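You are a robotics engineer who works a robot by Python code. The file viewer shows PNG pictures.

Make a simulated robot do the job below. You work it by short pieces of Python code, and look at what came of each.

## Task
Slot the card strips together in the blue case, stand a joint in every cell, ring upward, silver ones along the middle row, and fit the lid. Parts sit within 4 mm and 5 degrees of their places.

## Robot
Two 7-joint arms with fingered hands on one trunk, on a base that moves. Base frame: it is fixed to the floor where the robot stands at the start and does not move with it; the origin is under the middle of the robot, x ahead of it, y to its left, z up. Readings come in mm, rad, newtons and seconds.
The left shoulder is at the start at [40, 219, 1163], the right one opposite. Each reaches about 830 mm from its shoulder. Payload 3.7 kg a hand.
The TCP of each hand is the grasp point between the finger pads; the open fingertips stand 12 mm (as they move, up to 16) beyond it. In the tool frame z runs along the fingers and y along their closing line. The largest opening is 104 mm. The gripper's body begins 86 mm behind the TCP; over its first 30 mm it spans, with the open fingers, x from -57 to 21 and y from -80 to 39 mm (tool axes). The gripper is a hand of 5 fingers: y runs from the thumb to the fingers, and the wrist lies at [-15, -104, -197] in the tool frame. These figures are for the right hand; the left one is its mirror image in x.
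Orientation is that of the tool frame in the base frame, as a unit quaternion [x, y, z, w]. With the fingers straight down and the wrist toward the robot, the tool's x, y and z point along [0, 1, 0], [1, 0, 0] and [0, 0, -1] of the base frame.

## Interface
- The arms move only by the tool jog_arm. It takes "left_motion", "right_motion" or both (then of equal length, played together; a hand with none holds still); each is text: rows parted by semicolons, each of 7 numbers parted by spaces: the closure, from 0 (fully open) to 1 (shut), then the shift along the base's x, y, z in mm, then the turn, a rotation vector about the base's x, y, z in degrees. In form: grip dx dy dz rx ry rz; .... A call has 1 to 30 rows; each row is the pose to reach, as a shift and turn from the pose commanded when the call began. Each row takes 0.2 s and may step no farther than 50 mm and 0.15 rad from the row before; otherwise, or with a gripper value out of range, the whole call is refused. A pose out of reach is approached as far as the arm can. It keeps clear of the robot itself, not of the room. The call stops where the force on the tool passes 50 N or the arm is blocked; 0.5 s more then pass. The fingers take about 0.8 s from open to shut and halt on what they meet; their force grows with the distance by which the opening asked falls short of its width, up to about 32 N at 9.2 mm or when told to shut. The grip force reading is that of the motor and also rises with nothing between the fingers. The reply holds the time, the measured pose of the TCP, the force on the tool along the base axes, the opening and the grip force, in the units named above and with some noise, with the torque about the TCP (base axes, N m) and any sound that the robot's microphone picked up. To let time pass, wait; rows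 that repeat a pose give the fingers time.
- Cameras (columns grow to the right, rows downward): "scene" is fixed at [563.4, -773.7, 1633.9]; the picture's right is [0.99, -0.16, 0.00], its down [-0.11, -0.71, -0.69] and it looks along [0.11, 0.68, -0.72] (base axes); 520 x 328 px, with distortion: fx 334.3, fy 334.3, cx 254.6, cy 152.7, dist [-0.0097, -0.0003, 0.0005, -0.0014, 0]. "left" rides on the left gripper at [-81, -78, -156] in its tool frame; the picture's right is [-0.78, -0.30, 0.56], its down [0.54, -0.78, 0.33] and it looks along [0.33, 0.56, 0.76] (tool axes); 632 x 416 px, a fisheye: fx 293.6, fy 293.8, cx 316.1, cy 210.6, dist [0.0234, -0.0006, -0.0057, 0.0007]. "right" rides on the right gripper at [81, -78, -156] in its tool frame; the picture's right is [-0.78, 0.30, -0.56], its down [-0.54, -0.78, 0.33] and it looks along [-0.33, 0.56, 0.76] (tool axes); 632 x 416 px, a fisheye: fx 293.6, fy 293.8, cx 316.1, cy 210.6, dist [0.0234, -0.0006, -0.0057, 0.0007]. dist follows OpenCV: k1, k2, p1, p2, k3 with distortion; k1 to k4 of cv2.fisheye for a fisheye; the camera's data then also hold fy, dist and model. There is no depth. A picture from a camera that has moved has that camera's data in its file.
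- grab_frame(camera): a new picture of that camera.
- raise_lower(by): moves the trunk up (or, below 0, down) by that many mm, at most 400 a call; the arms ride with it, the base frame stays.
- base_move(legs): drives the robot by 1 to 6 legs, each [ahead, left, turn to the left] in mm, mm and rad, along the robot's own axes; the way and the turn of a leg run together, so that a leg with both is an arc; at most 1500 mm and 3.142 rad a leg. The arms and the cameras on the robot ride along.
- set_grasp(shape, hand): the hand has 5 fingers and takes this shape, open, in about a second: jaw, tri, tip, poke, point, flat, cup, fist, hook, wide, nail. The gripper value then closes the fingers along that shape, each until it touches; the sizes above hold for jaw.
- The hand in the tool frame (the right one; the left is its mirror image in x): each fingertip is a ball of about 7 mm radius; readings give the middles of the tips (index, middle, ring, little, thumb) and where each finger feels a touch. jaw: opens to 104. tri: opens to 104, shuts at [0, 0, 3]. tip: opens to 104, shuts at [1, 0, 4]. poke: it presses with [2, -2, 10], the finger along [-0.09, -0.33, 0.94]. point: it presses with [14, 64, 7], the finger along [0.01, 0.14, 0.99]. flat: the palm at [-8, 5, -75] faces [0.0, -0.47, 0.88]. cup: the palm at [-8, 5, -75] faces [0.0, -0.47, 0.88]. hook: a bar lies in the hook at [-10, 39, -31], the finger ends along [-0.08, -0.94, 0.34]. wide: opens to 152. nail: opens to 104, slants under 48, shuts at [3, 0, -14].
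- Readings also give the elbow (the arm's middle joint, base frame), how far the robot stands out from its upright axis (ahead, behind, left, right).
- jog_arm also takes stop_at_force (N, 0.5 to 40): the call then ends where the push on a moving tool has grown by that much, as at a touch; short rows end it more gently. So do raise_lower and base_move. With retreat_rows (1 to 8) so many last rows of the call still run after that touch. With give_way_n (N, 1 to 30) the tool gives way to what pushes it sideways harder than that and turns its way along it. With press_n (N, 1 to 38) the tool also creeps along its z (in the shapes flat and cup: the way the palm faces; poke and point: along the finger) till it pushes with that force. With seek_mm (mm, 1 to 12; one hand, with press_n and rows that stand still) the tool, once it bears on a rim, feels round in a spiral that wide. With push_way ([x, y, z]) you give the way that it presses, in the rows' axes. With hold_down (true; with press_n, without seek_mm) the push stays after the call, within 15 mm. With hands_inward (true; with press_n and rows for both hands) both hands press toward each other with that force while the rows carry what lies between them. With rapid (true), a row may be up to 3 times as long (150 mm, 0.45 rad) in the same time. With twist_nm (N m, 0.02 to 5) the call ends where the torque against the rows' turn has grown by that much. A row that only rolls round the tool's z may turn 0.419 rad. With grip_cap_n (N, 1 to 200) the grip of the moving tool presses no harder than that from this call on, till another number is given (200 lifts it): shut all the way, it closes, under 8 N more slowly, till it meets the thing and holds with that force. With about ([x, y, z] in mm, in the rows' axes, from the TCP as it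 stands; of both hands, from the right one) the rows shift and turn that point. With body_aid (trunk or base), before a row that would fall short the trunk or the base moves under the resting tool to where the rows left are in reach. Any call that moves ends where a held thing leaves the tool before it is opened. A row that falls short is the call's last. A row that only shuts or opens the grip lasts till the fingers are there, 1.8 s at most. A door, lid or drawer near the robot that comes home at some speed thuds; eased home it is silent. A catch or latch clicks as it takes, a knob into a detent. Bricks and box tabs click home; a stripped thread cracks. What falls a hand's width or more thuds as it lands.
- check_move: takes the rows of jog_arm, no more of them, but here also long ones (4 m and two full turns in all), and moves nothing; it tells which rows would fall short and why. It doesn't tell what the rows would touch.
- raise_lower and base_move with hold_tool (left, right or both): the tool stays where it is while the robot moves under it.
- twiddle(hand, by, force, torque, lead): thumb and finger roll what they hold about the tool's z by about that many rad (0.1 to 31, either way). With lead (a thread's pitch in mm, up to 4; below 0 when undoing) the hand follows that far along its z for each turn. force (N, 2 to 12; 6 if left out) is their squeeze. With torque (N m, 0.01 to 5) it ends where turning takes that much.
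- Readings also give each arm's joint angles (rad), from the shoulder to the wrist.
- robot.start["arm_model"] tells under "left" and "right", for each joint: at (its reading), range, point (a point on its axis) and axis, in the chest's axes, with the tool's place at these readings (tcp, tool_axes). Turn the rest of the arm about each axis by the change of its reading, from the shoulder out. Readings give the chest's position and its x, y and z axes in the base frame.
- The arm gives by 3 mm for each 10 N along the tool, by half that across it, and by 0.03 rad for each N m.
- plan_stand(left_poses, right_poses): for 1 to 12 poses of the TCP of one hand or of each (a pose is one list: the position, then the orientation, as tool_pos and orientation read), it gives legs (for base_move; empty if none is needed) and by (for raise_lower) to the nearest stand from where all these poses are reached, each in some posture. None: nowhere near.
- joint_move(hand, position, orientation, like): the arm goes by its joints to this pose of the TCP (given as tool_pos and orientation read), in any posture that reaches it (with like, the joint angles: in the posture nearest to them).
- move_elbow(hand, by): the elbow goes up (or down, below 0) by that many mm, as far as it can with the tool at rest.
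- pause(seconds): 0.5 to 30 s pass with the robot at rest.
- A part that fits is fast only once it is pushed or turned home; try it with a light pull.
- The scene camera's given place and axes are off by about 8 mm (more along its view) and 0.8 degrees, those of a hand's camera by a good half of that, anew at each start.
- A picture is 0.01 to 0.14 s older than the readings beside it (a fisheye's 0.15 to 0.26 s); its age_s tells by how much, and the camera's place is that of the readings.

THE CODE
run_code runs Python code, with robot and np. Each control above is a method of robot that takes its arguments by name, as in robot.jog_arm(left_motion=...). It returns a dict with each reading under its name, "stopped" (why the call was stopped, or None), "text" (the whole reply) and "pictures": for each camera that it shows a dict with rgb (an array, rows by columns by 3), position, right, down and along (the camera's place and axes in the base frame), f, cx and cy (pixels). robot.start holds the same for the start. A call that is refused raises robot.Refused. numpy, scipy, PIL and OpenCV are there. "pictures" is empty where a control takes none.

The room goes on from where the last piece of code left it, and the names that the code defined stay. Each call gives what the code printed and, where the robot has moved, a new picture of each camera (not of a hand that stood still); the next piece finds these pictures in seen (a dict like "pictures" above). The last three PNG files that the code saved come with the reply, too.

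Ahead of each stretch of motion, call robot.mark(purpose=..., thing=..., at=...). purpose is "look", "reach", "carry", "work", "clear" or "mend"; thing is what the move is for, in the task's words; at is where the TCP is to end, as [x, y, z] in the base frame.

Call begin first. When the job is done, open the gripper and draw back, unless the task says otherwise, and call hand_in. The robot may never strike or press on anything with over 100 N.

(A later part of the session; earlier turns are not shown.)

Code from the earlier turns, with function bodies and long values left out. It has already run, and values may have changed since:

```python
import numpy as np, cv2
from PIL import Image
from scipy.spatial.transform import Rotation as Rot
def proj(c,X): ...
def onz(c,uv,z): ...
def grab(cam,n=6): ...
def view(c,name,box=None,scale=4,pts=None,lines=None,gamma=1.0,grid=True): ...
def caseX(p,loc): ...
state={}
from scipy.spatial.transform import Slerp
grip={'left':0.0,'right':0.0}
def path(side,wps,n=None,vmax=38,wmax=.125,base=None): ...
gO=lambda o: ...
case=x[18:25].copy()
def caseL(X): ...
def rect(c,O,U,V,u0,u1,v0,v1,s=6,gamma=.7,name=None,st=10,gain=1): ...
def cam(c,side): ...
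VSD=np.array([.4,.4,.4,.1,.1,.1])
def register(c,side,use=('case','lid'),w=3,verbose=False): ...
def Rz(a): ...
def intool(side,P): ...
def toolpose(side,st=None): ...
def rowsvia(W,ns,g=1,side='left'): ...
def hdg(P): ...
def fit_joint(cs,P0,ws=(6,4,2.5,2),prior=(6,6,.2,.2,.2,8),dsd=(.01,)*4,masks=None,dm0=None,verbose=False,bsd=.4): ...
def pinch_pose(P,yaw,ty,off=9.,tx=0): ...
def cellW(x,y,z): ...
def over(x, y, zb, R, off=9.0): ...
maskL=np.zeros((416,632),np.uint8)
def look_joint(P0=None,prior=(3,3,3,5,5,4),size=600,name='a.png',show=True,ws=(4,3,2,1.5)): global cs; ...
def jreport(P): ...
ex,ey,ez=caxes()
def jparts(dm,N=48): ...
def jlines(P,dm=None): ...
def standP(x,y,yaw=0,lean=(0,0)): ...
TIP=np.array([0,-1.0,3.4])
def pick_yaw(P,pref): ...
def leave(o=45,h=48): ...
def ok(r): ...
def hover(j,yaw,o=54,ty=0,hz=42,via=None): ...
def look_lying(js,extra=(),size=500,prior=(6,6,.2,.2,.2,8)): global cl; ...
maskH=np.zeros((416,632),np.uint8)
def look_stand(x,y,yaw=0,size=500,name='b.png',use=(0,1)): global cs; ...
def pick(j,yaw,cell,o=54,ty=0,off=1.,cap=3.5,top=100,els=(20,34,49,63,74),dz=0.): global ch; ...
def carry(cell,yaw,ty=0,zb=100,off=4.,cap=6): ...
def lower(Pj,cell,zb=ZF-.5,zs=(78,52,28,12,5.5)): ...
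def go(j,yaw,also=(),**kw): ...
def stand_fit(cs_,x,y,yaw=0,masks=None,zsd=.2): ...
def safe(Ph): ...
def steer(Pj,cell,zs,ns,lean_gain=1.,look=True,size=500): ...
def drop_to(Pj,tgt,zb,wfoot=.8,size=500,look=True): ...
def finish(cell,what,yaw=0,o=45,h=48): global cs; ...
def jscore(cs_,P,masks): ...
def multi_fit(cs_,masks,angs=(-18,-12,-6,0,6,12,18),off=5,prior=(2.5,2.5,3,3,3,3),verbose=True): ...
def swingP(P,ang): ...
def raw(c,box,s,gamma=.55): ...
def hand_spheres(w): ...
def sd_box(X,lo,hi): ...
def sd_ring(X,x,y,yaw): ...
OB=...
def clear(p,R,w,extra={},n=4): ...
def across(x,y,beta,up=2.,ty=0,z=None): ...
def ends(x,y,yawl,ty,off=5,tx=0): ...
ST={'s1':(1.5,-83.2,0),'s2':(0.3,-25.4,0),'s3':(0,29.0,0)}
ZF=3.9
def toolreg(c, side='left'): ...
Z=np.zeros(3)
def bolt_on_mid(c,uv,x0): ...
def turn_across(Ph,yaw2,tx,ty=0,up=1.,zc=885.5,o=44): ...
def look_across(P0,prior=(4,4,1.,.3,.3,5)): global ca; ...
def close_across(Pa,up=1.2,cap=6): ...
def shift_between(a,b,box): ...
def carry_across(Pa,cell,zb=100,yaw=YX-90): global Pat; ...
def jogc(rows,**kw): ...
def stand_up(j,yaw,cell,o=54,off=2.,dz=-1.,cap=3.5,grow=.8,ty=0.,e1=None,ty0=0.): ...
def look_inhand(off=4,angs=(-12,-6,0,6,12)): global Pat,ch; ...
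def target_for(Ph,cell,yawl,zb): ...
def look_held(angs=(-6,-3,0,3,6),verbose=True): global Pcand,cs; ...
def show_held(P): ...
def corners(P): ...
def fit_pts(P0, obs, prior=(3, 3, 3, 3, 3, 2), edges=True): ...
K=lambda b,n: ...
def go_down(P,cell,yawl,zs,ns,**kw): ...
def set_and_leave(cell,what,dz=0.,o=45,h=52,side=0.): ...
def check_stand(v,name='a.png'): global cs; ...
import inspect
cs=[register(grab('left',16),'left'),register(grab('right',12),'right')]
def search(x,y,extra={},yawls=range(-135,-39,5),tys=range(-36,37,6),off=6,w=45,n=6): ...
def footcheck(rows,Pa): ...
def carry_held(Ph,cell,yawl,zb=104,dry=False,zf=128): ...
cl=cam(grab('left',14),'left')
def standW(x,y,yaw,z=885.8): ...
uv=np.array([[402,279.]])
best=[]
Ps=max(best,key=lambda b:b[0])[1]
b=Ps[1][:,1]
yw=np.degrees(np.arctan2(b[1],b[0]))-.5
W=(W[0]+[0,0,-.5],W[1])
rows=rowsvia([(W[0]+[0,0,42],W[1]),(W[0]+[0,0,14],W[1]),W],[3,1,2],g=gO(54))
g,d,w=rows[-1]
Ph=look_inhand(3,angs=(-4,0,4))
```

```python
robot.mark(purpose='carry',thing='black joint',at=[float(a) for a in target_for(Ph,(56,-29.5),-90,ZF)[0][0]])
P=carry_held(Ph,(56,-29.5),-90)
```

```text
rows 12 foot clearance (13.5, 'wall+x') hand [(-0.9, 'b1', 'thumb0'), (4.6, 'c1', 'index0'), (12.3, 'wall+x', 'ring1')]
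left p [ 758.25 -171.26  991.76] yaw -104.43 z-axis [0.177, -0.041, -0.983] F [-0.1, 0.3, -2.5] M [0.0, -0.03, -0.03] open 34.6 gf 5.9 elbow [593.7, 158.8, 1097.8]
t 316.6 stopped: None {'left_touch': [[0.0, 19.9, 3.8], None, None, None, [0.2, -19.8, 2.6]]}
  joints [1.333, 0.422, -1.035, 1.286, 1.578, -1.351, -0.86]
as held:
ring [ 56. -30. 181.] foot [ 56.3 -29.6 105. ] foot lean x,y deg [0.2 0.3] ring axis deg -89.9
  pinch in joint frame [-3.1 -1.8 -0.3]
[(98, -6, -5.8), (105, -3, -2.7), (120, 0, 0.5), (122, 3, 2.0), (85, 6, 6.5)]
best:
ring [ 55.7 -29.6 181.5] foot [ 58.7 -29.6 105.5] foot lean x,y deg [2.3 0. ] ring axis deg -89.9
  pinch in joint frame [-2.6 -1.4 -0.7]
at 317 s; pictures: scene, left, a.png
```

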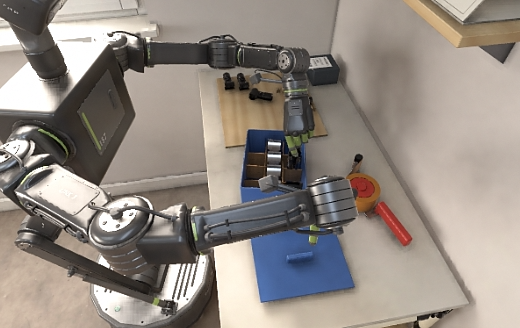

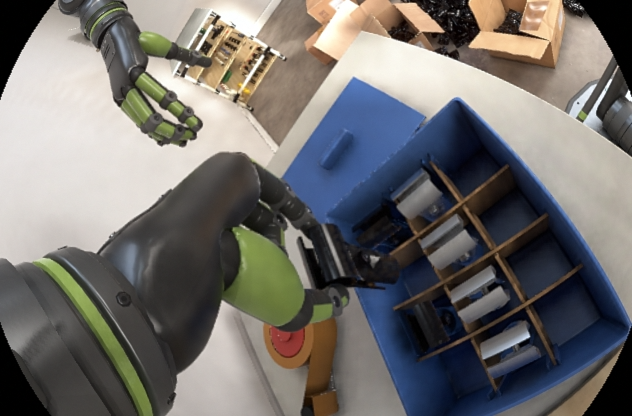

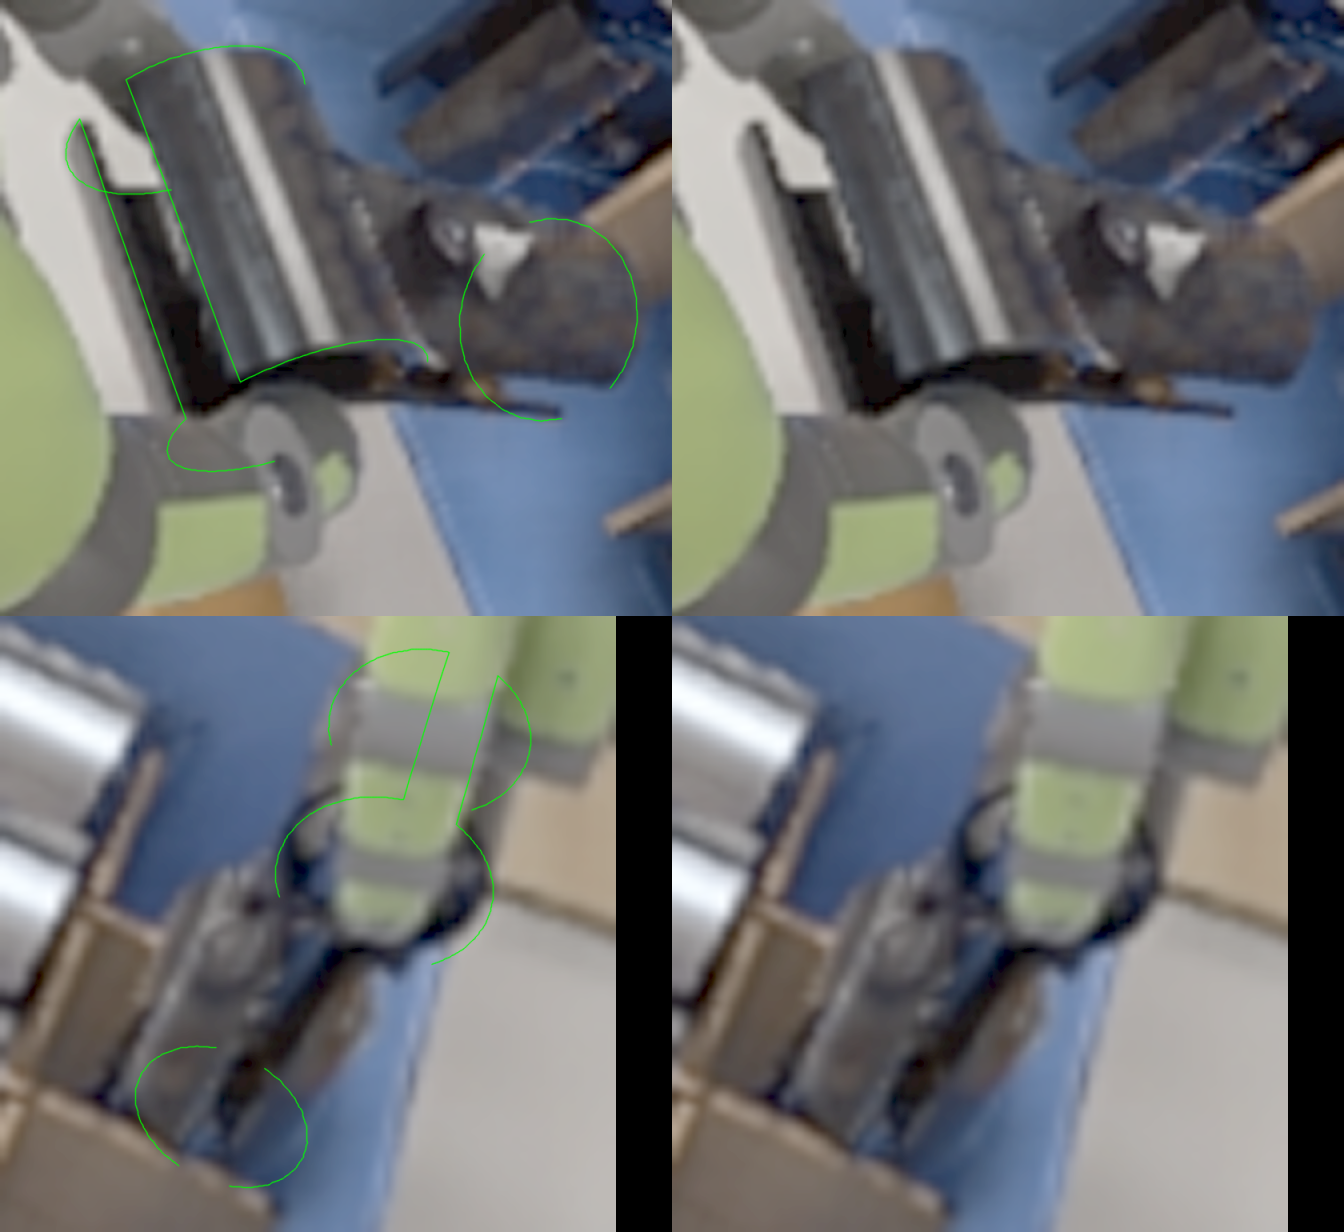

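```python
def blend(A,B,t):
    return (A[0]*(1-t)+B[0]*t,Slerp([0,1],Rot.from_matrix([A[1],B[1]]))(t).as_matrix())
P=blend(Pcand[0],Pcand[3],.75); Pat=intool('left',P)
go_down(P,(56,-29.8),-90,(66,22,ZF+2),(2,2,2),stop_at_force=None) if False else go_down(P,(56,-29.8),-90,(66,22,ZF+2),(2,2,2))
def look_low(v,name='a.png'):
    global cs
    cs=[register(grab('left',16),'left'),register(grab('right',12),'right')]
    pr,Rr=toolreg(cs[0]); P0=(pr+Rr@Pat[0],Rr@Pat[1]); jreport(P0); print('ball mid',caseL(pr+Rr@TIP).round(1))
    a=view(cs[0],'t.png',(285,205,415,325),6,gamma=.5,lines=jlines(P0)+jlines(standP(*v))[::2],grid=False) if v else view(cs[0],'t.png',(285,205,415,325),6,gamma=.5,lines=jlines(P0),grid=False)
    uv=proj(cs[1],P0[0])[0]; u0,v0=int(uv[0]-30),int(max(0,uv[1]-36)); b=view(cs[1],'t.png',(u0,v0,u0+60,v0+72),10,gamma=.5,lines=jlines(P0),grid=False)
    import os; os.remove('t.png'); Image.fromarray(np.hstack([a,b])).save(name); return P0
P0=look_low(None)
```

```text
ball z at the end [ 56.7 -28.4  84.4]
left p [ 757.05 -172.07  892.24] yaw -104.60 z-axis [0.141, -0.036, -0.989] F [1.0, -0.3, -1.7] M [-0.02, -0.01, -0.01] open 34.6 gf 5.7 elbow [582.2, 159.0, 1054.0]
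t 318.1 stopped: None {'left_touch': [[-0.8, 19.6, 3.7], None, None, None, [0.3, -20.7, 3.2]]}
  joints [1.169, 0.407, -1.075, 1.222, 1.534, -1.225, -0.974]
ring [ 53.4 -29.7  83.5] foot [ 53.1 -29.9   7.5] foot lean x,y deg [-0.2 -0.1] ring axis deg -89.9
  pinch in joint frame [-1.  -0.4 -1.8]
ball mid [[ 54.1 -28.3  86. ]]
at 318 s; pictures: scene, left, a.png
```

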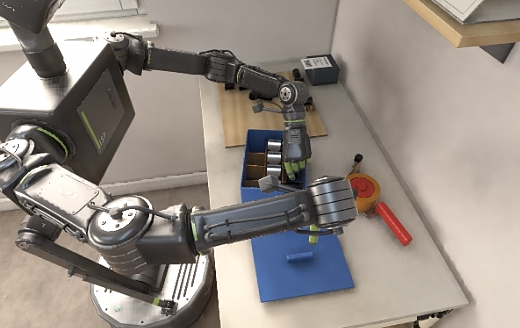

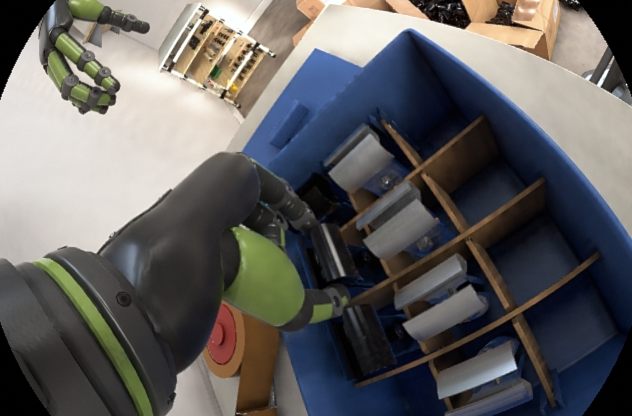

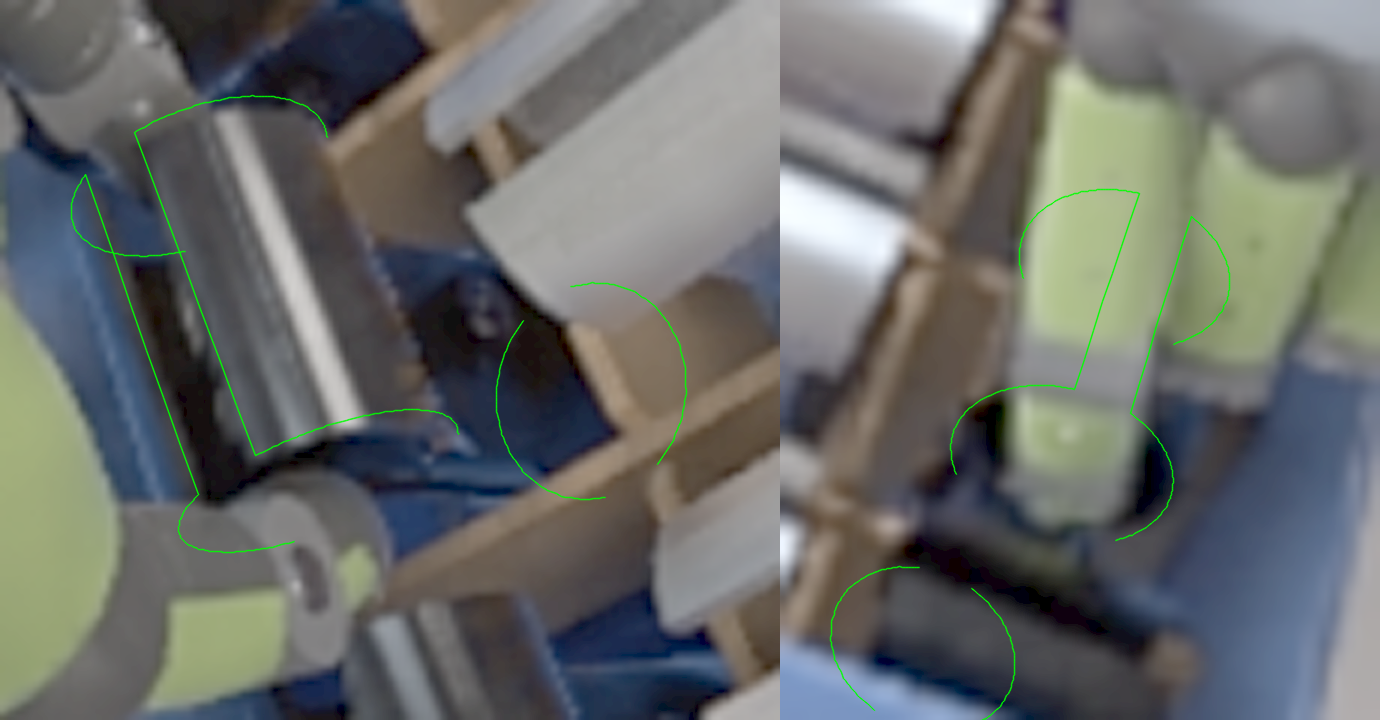

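```python
d=ex*2.6+ey*(-.5)
jogc([(1.0,d+[0,0,-1.],Z),(1.0,d+[0,0,-4.8],Z)],settle=.3)
P0=look_low(None,'b.png')
```

```text
left p [ 759.05 -173.59  888.15] yaw -104.41 z-axis [0.142, -0.035, -0.989] F [-1.2, -0.1, 1.8] M [0.1, -0.02, 0.01] open 34.6 gf 5.6 elbow [583.2, 154.4, 1054.4]
t 318.9 stopped: None {'left_touch': [[-0.1, 19.8, 4.7], None, None, None, [-0.2, -20.2, 2.8]]}
  joints [1.166, 0.398, -1.075, 1.204, 1.532, -1.222, -0.986]
ring [ 56.5 -31.3  79.5] foot [ 56.2 -31.2   3.5] foot lean x,y deg [-0.2  0.1] ring axis deg -89.9
  pinch in joint frame [-0.9 -1.  -1. ]
ball mid [[ 57.3 -29.9  82. ]]
at 319 s; pictures: scene, left, b.png
```

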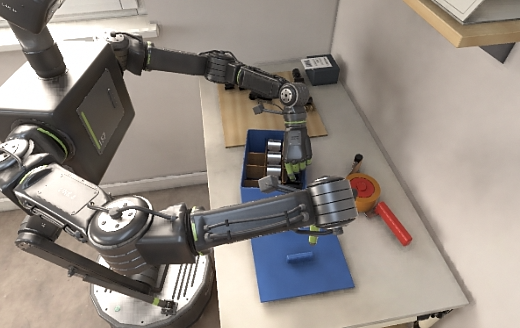

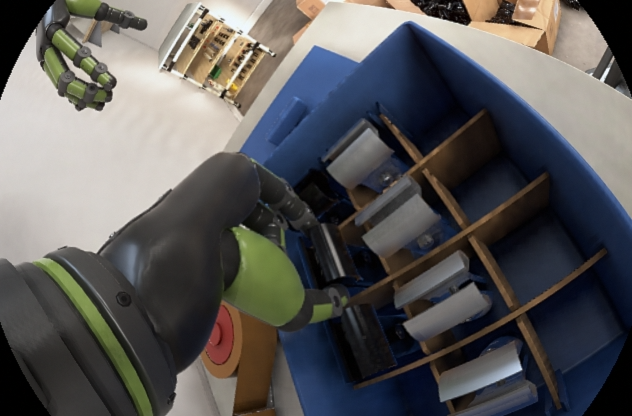

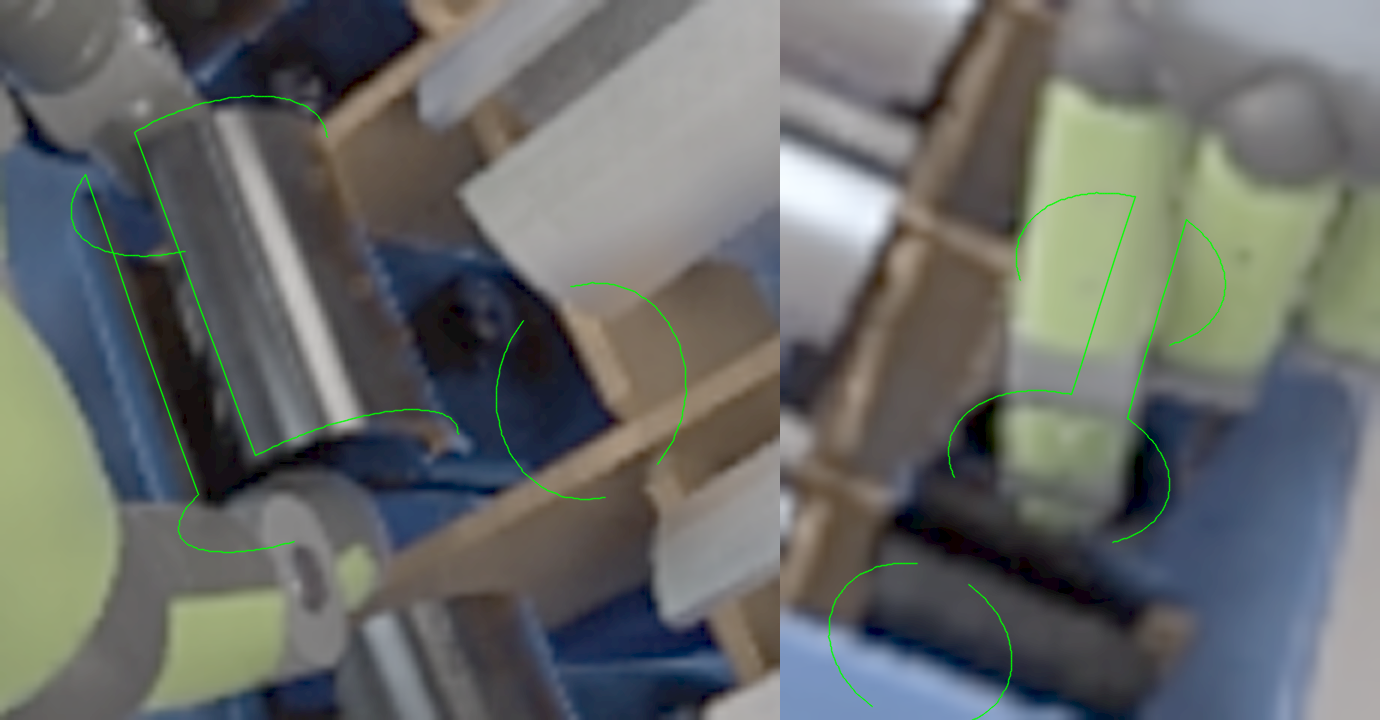

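```python
S=standP(57.2,29.2,90)
view(cs[0],'a.png',(300,260,420,390),7,gamma=.5,lines=jlines(S)[::2]+jlines(standP(56,-29,90))[::2],grid=False)
print(stand_fit([cs[0]],57.2,29.2,90,masks=[maskL])[1:]); print(stand_fit([cs[0]],56,-30,90,masks=[maskL])[1:])
print(state['left_fingertips'])
```

```text
(array([56. , 29.8, 79.9]), np.float64(89.1))
(array([ 55.3, -29.6,  79.9]), np.float64(95.6))
[[-0.3, 24.1, 4.1], [7.9, -1.9, -58.8], [24.4, -4.9, -65.5], [35.7, -6.0, -71.3], [0.5, -26.3, 3.2]]
at 319 s; pictures: a.png
```

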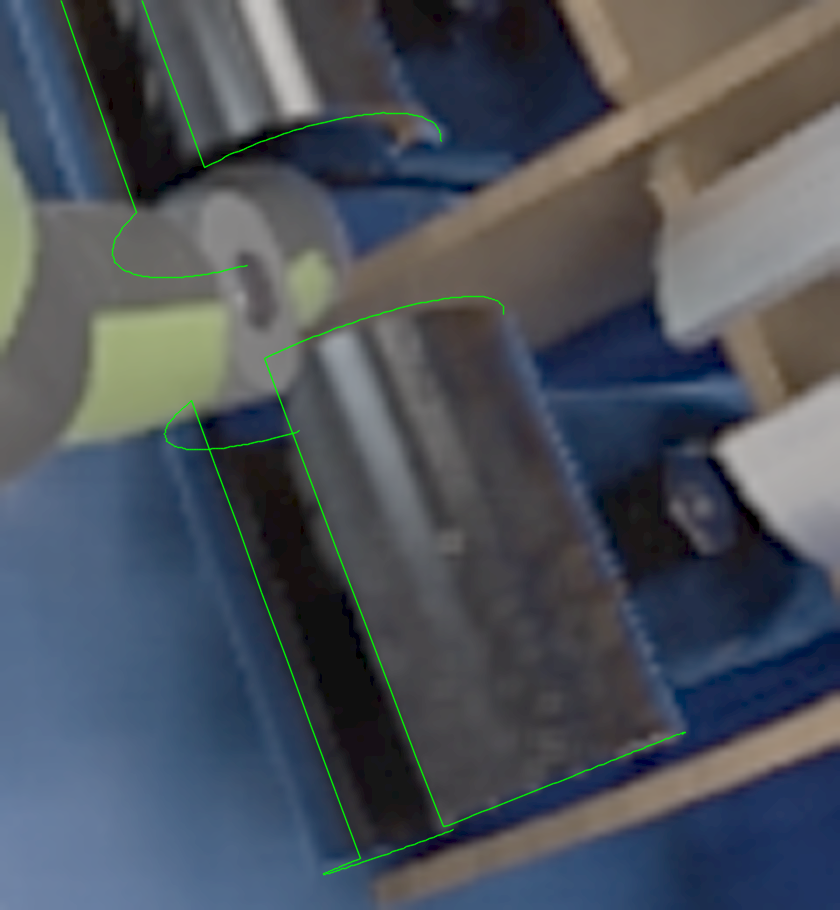

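```python
set_and_leave((56,-29.5),'black',dz=0.,o=43.5,h=52,side=.6)
def check_two(vs,name='a.png',s=6):
    global cs
    cs=[register(grab('left',20),'left'),register(grab('right',16),'right')]
    L=sum([jlines(standP(*v))[::2] for v in vs],[]); ims=[]
    for c in cs:
        uv=proj(c,np.concatenate(L)); lo=uv.min(0)-8; hi=uv.max(0)+8; k=800/max(hi[1]-lo[1],(hi[0]-lo[0])*1.1)
        a=view(c,'t.png',(*lo,*hi),k,gamma=.5,lines=L,grid=False); ims.append(np.pad(a,((0,max(0,820-a.shape[0])),(0,0),(0,0)))[:820])
    import os; os.remove('t.png'); Image.fromarray(np.hstack(ims)).save(name)
check_two([(55.7,-29.6,90),(57.2,29.5,90)])
for v in[(55.7,-29.6,90),(57.2,29.5,90)]:
    for c,m in zip(cs,(maskL,None)): print(stand_fit([c],*v,masks=[m])[1:])
```

```text
left p [ 762.32 -172.03  938.8 ] yaw -104.44 z-axis [0.143, -0.034, -0.989] F [0.1, 0.1, 0.2] M [0.02, 0.04, 0.02] open 45.6 gf 0.1 elbow [591.2, 153.7, 1077.3]
t 320.8 stopped: None {}
  joints [1.258, 0.407, -1.07, 1.225, 1.574, -1.288, -0.93]
(array([ 56.1, -28.8,  79.9]), np.float64(88.5))
(array([ 58.4, -26.4,  79.9]), np.float64(89.7))
(array([56.6, 30.4, 79.9]), np.float64(89.5))
(array([60.1, 29.7, 79.9]), np.float64(96.3))
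at 321 s; pictures: scene, left, a.png
```

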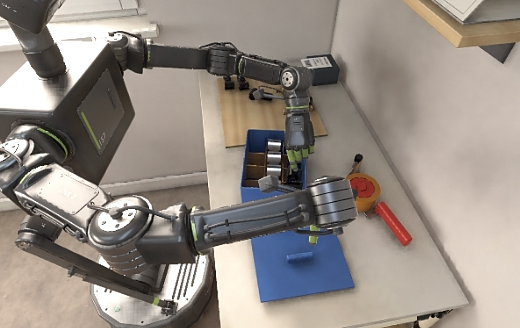

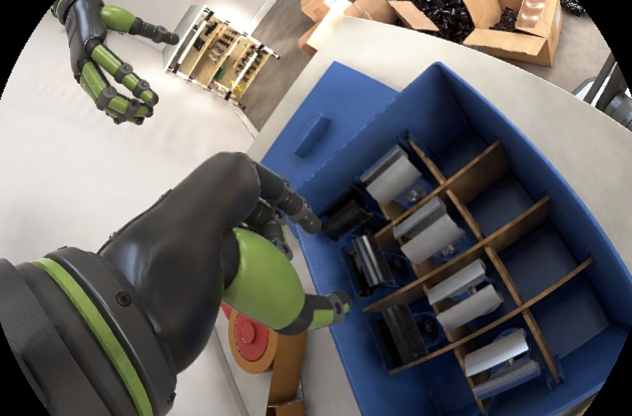

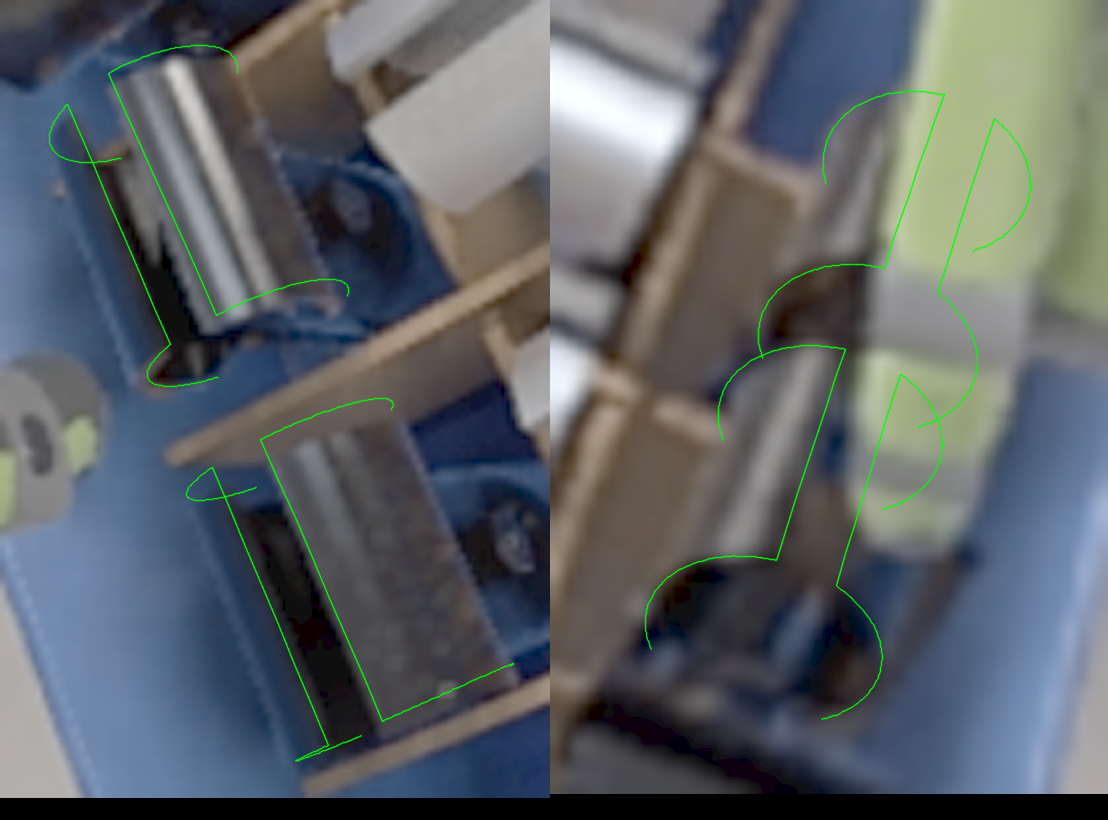

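```python
c=cs[0]
O=cellW(0,0,64); a=rect(c,O,ex,ey,-90,90,-70,70,s=5,gamma=.5,name='a.png')
O=cellW(0,0,94.8); a=rect(c,O,ex,ey,20,90,-60,60,s=8,gamma=.5,name='b.png',st=5)
```

```text
at 321 s; pictures: a.png, b.png
```

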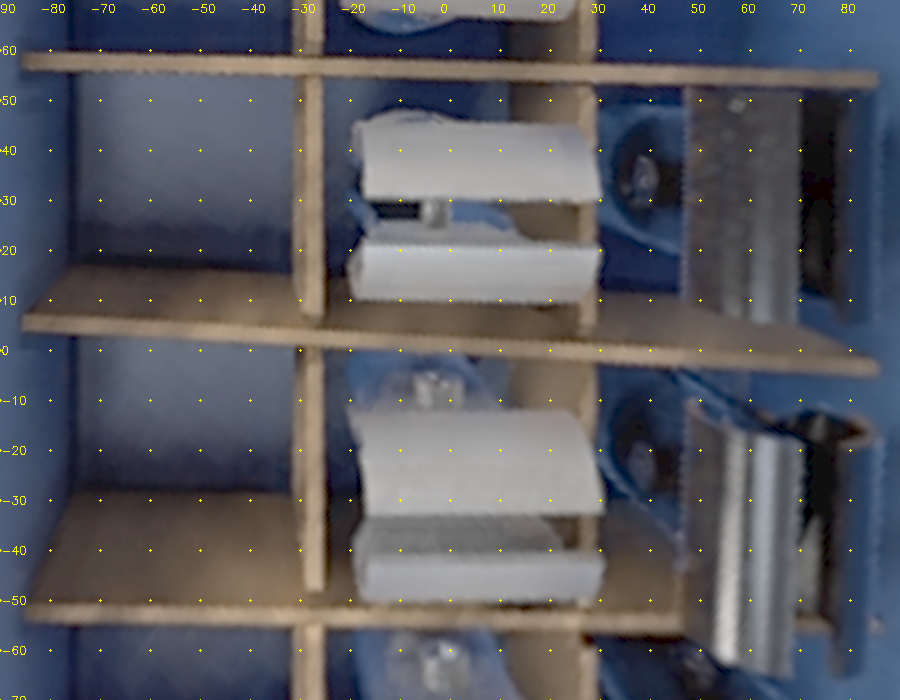

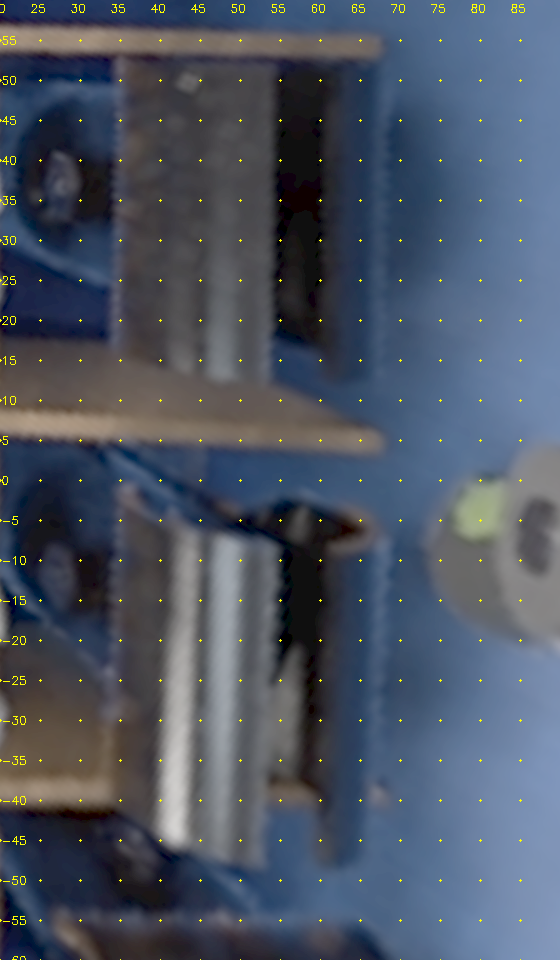

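```python
a=rect(cs[0],cellW(0,0,110.2),ex,ey,-100,100,-130,130,s=4.4,gamma=.6,st=20)
def box(a,u0,v1,s,hx,hy,col=(255,0,0)):
    for sx in(-1,1):
        for yy in np.arange(-hy,hy,8): cv2.circle(a,(int(round((sx*hx-u0)*s)),int(round((v1-yy)*s))),1,col,-1)
    for sy in(-1,1):
        for xx in np.arange(-hx,hx,8): cv2.circle(a,(int(round((xx-u0)*s)),int(round((v1-sy*hy)*s))),1,col,-1)
box(a,-100,130,4.4,89.4,116.9); box(a,-100,130,4.4,85.5,112.5,(0,255,0))
Image.fromarray(a).save('a.png'); print(caseL(cs[0]['position']),caseL(cs[1]['position']))
register(grab('left',10),'left',verbose=True); print(VSD)
a=rect(cs[1],cellW(0,0,64),ex,ey,-90,90,-70,70,s=5,gamma=.5,name='b.png')
```

```text
[[-39.67  54.49 279.31]] [[   0.39 -329.37  395.13]]
reg left [ 1.06 -0.36  0.36  0.01  0.14 -0.16] 87 0.56
[0.4 0.4 0.4 0.1 0.1 0.1]
at 321 s; pictures: a.png, b.png
```

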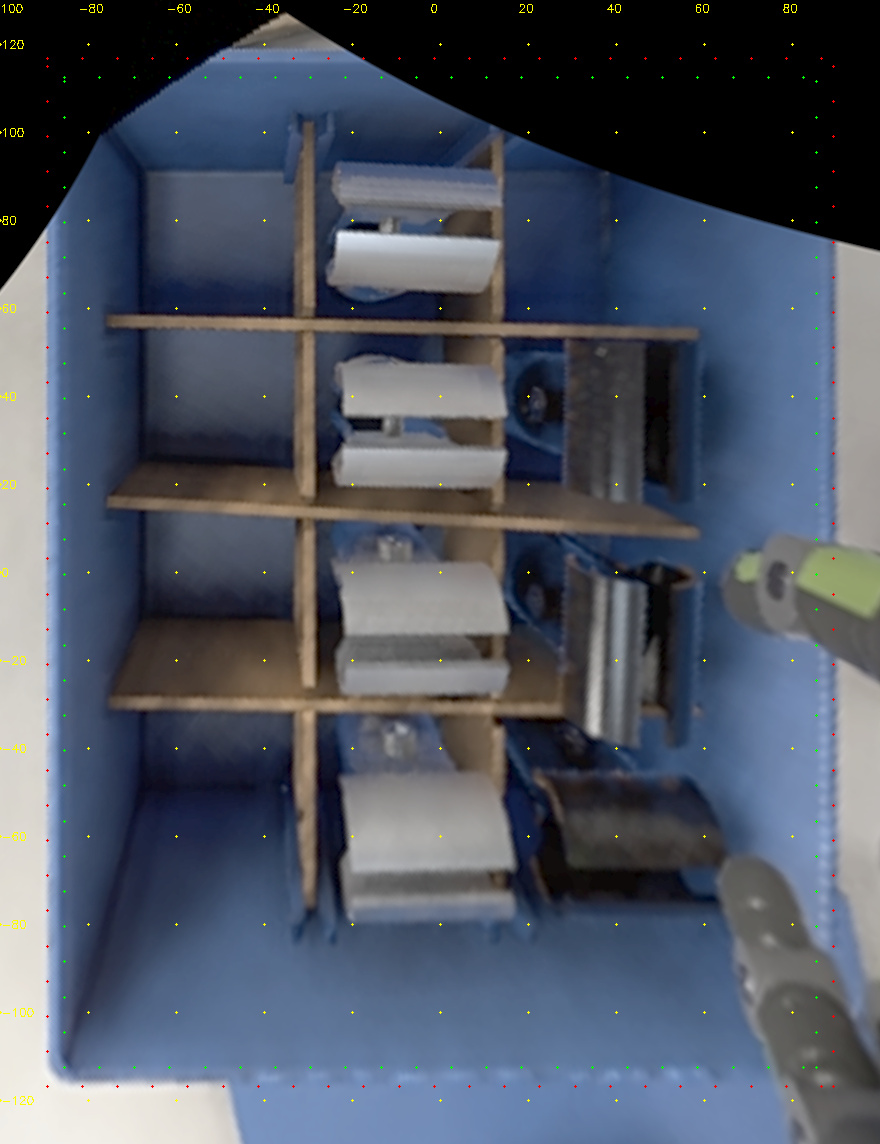

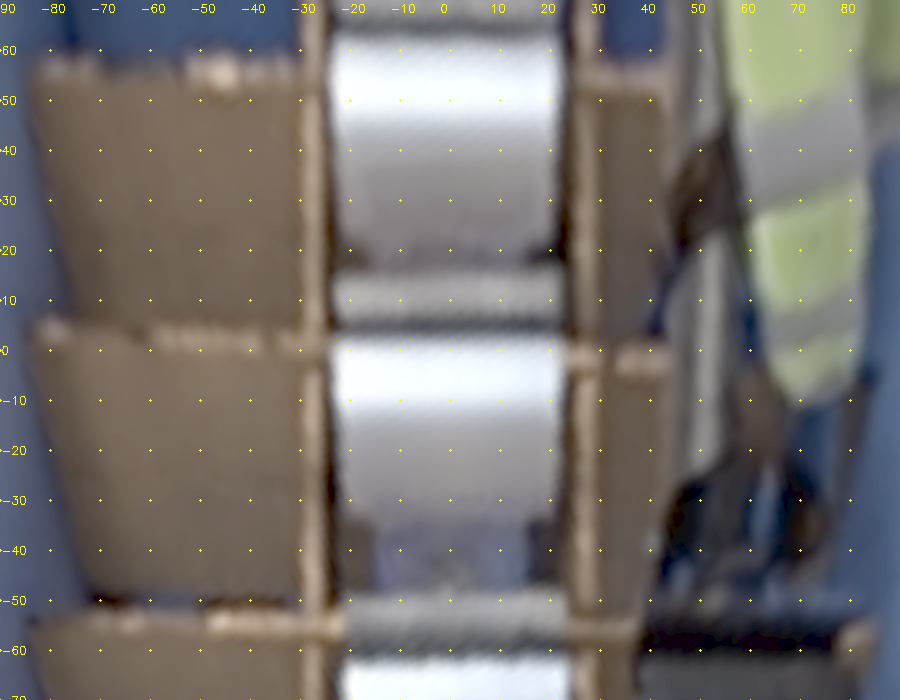

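```python
from scipy.ndimage import map_coordinates, gaussian_filter1d
SY={1:(54.9,-3.2/170),0:(-.4,-8.7/170),-1:(-55.4,-3.5/170)}; SX={-1:(-28.0,-.008),1:(27.3,0.)}
def strip_off(c,verbose=True):
    im=c['rgb'].astype(float); Rr=im[...,0]; RB=im[...,0]-im[...,2]; t=np.arange(-4.5,4.51,.25); out={'x':[],'y':[]}
    def prof(base,along,across,key,tag):
        P=np.array([[base+along*s+across*u for u in t] for s in np.arange(-4,4.1,1)]); uv=proj(c,caseX(case,P.reshape(-1,3)))
        if uv.min()<2 or uv[:,0].max()>629 or uv[:,1].max()>413: return
        r=map_coordinates(Rr,[uv[:,1],uv[:,0]],order=1).reshape(9,-1).mean(0); rb=map_coordinates(RB,[uv[:,1],uv[:,0]],order=1).reshape(9,-1).mean(0)
        g=gaussian_filter1d(r,3,mode='nearest'); i=g.argmax()
        if i<6 or i>len(t)-7 or rb[i]<12: return
        dl=np.gradient(gaussian_filter1d(r,1.5,mode='nearest')); a=dl[:i].argmax(); b=i+dl[i:].argmin()
        if 1.8<t[b]-t[a]<4.6 and dl[a]>.8 and dl[b]<-.8: out[key].append((tag,(t[a]+t[b])/2))
    for k,(y0,sl) in SY.items():
        for x in(-76,-64,-52,-40,-12,0,12,40,52,64,76): prof(np.array([x,y0+sl*x,64.]),np.array([1,sl,0]),np.array([0,1.,0]),'y',(k,x))
    for k,(x0,sl) in SX.items():
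        for y in(-98,-82,-68,-41,-27,-14,14,27,41,68,82,98): prof(np.array([x0+sl*y,y,64.]),np.array([sl,1,0]),np.array([1.,0,0]),'x',(k,y))
    d=np.array([np.median([v for _,v in out[k]]) if len(out[k])>=2 else 0. for k in 'xy'])
    if verbose:
        for k in 'xy': print('  strips',k,{j:np.round([v for tg,v in out[k] if tg[0]==j],1).tolist() for j in(-1,0,1)})
    return d
def reg2(c,side,verbose=False,use=('case','lid')):
    c=register(c,side,use=use); d=strip_off(c,verbose); c=dict(c); c['position']=c['position']-ex*d[0]-ey*d[1]; print('strip offset',side,d.round(1)); return c
for c in cs: print(strip_off(c))
c=reg2(grab('left',20),'left')
a=rect(c,cellW(0,0,94.8),ex,ey,-30,90,-100,100,s=6,gamma=.5,name='b.png',st=5)
```

```text
strips x {-1: [-0.1, 0.2, 0.6, 0.6, 0.9, 1.0, 1.2, 1.2, 1.5], 0: [], 1: [0.2, 0.0, 0.2, 0.2]}
  strips y {-1: [1.2, 1.4, 1.4, 1.4, 1.5, 1.5, 1.6, 1.8], 0: [1.6, 1.8, 1.6, 1.5, 1.5, 1.5, 1.5, 1.4, 1.4, 1.2, 1.2], 1: [1.4, 1.5, 1.5, 1.4, 1.4, 1.1, 1.1, 1.1, 1.1, 1.0, 0.9]}
[0.62 1.38]
  strips x {-1: [-0.1, 0.0, 0.2, 0.4, 0.6, 0.8, 0.6, 1.0, 0.9], 0: [], 1: [-0.2, -0.2, -0.2, 0.0, -0.1, -0.1, -0.1]}
  strips y {-1: [-0.2, -0.2, 0.0], 0: [-0.2, -0.1, -0.2], 1: [-0.5]}
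[ 0.   -0.25]
strip offset left [0.6 1.4]
at 321 s; pictures: b.png
```

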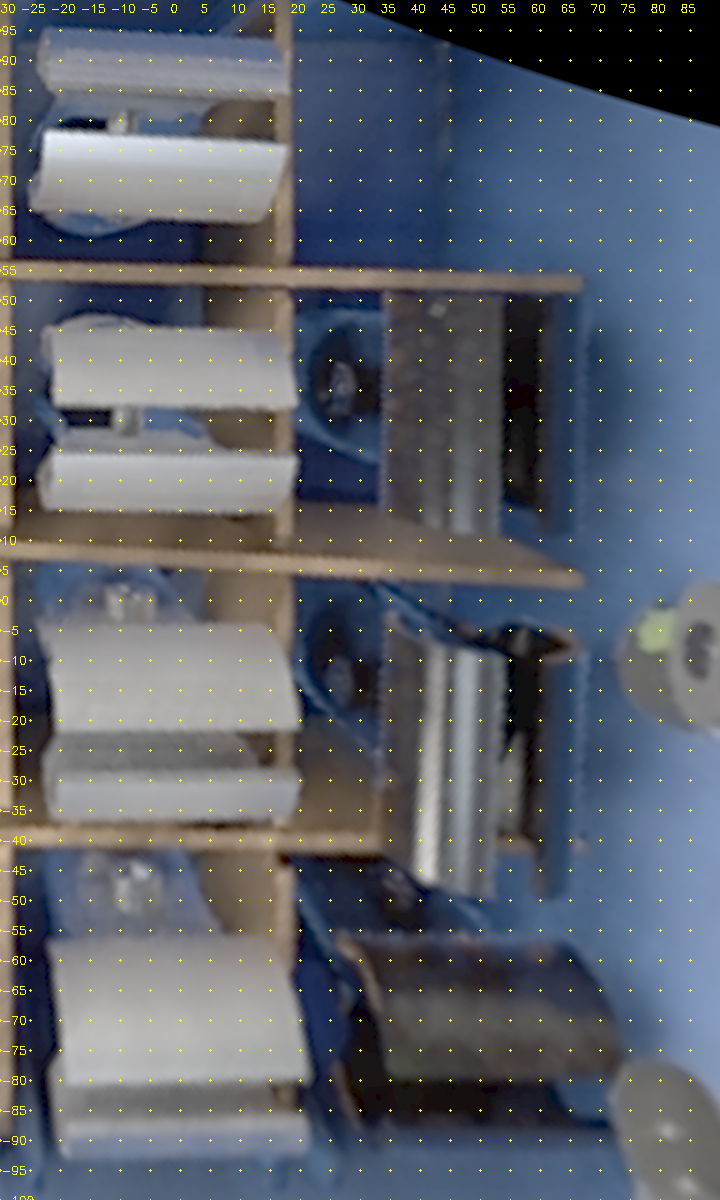

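```python
ST['b2']=(56.2,-29.0,90); b1=ST.pop('b1'); SX[-1]=(-27.7,-.014)
for ty in(10,): 
    print(clear(*ends(57,31.1+1.5,-90,ty,4.5),47,n=2),clear(*ends(55.5,28+.8,-90,ty,4.5),35,n=2),clear(*ends(55.5,28+1.6,-90,ty,4.5),43.5,n=2))
pr,Rr=toolreg(c); p,R=toolpose('left'); dreg=pr-p; print('reg - reading',dreg.round(1),np.degrees(Rot.from_matrix(Rr@R.T).as_rotvec()).round(2))
W=ends(57,31.1+1.3,-90,9,27); W=(W[0]-dreg,W[1])
robot.mark(purpose='mend',thing='black joint',at=[float(a) for a in ends(57,32.4,-90,9,4.5)[0]])
mid=((p+W[0])/2+[0,0,6],W[1])
jogc(rowsvia([mid,W],[2,2],g=gO(47)),settle=.4)
c=reg2(grab('left',16),'left'); pr,Rr=toolreg(c); print('ball mid',caseL(pr+Rr@TIP).round(1), 'reading',caseL(toolpose('left')[0]+toolpose('left')[1]@TIP).round(1),state['left_fingertips'])
a=rect(c,cellW(0,0,94.8),ex,ey,20,90,-60,60,s=8,gamma=.5,name='b.png',st=5)
```

```text
[(-1.4, 'b2', 'index0'), (12.5, 'wall+x', 'ring1')] [(-0.2, 'b2', 'index0'), (13.1, 'wall+x', 'ring1')] [(-2.5, 'b2', 'index0'), (13.1, 'wall+x', 'ring1')]
reg - reading [-2.1 -1.  -1.2] [0.05 0.19 0.07]
left p [ 772.46 -111.76  914.83] yaw -103.09 z-axis [0.15, -0.037, -0.988] F [0.5, -0.2, 0.3] M [-0.01, 0.03, 0.01] open 45.9 gf 0.1 elbow [575.3, 201.9, 1061.9]
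t 322.1 stopped: None {}
  joints [1.178, 0.545, -1.026, 1.283, 1.595, -1.279, -1.014]
strip offset left [-0.8  1.8]
ball mid [[ 57.9  30.9 107.8]] reading [[ 56.6  33.  107.1]] [[-0.1, 30.0, 4.1], [8.9, -4.1, -46.4], [24.9, -7.2, -56.2], [35.6, -7.6, -61.2], [0.4, -30.6, 3.5]]
at 322 s; pictures: scene, left, b.png
```

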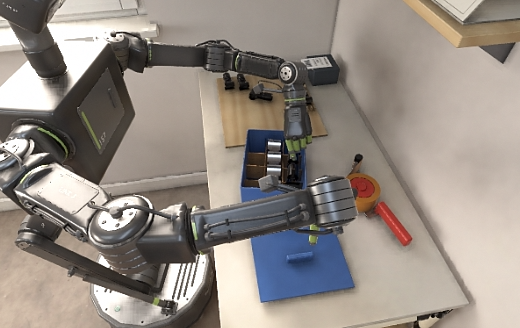

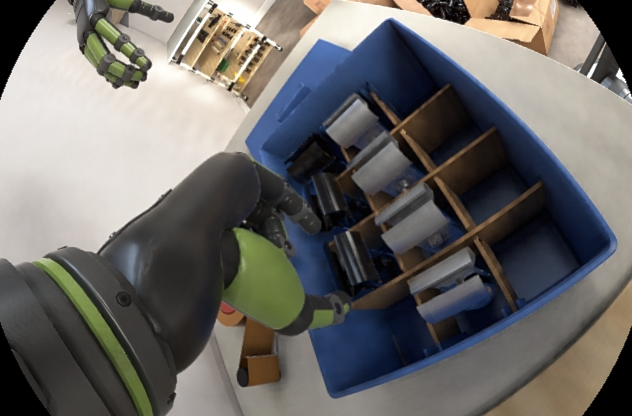

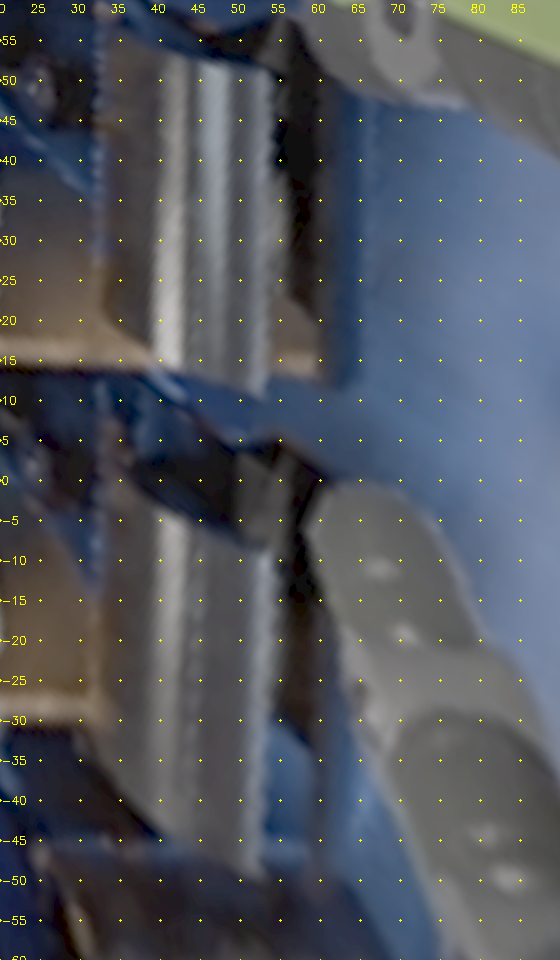

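```python
d=ex*(-.7)+ey*1.5; g=grip['left']
jogc([(g,d+[0,0,-8],Z),(g,d+[0,0,-18],Z),(g,d+[0,0,-23.2],Z),(1.0,d+[0,0,-23.2],Z)],grip_cap_n=6,settle=.3)
c=reg2(grab('left',16),'left'); pr,Rr=toolreg(c); print('ball mid',caseL(pr+Rr@TIP).round(1),state['left_fingertips'])
a=rect(c,cellW(0,0,94.8),ex,ey,20,90,-60,60,s=8,gamma=.5,name='b.png',st=5)
```

```text
left p [ 772.38 -111.93  891.44] yaw -103.20 z-axis [0.149, -0.036, -0.988] F [0.3, 0.2, -0.6] M [0.04, 0.0, 0.01] open 36.6 gf 6.0 elbow [570.7, 199.5, 1051.9]
t 324.1 stopped: None {'left_touch': [[-0.4, 19.4, 3.8], None, None, None, [-0.7, -21.1, 3.0]]}
  joints [1.138, 0.543, -1.03, 1.274, 1.581, -1.25, -1.04]
strip offset left [-0.8  0. ]
ball mid [[56.5 32.2 85.3]] [[-0.1, 23.7, 4.0], [8.2, -2.8, -51.1], [25.1, -7.3, -59.7], [35.8, -6.7, -65.6], [-0.6, -26.7, 2.8]]
at 324 s; pictures: scene, left, b.png
```

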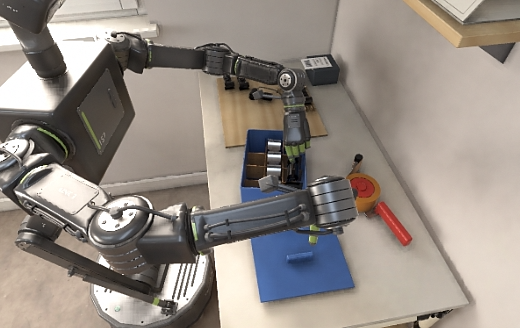

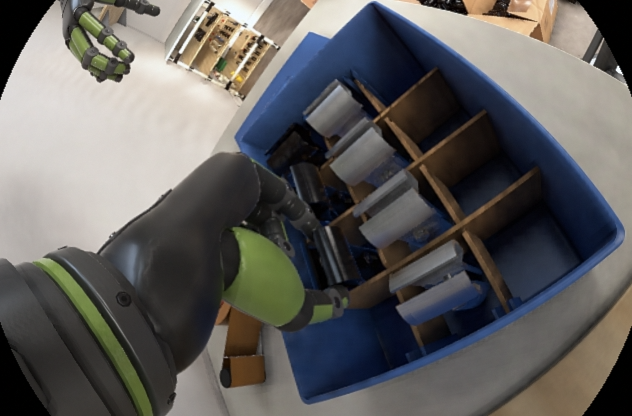

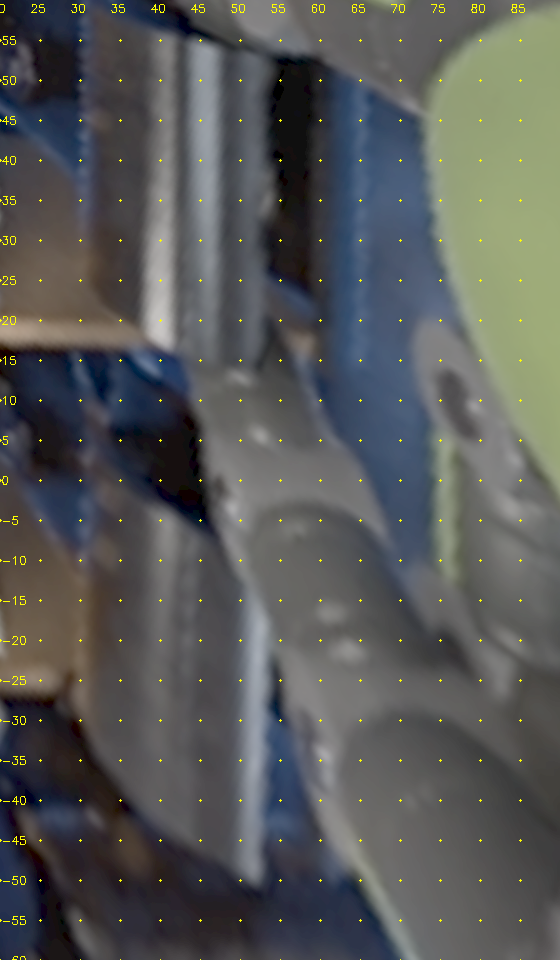

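```python
d=ex*(-.8)+ey*(-4.0)
jogc([(1.0,np.array([0,0,3.]),Z),(1.0,d+[0,0,3.],Z),(1.0,d+[0,0,-1.3],Z)],settle=.4)
c=reg2(grab('left',16),'left'); pr,Rr=toolreg(c); print('ball mid',caseL(pr+Rr@TIP).round(1),state['left_fingertips'])
a=rect(c,cellW(0,0,94.8),ex,ey,20,90,-60,60,s=8,gamma=.5,name='b.png',st=5)
```

```text
left p [ 770.99 -114.41  891.33] yaw -103.17 z-axis [0.149, -0.036, -0.988] F [-0.3, 0.3, 2.4] M [0.01, 0.0, 0.01] open 35.6 gf 5.6 elbow [571.1, 198.6, 1050.4]
t 325.5 stopped: None {'left_touch': [[0.8, 18.3, 4.0], None, None, None, [0.1, -20.2, 3.1]]}
  joints [1.138, 0.538, -1.031, 1.278, 1.576, -1.246, -1.033]
strip offset left [-0.8  0. ]
ball mid [[55.7 28.8 85.1]] [[-0.1, 23.7, 4.0], [7.9, -1.8, -58.9], [25.2, -5.0, -65.0], [37.6, -7.3, -70.1], [-0.6, -26.7, 2.8]]
at 326 s; pictures: scene, left, b.png
```

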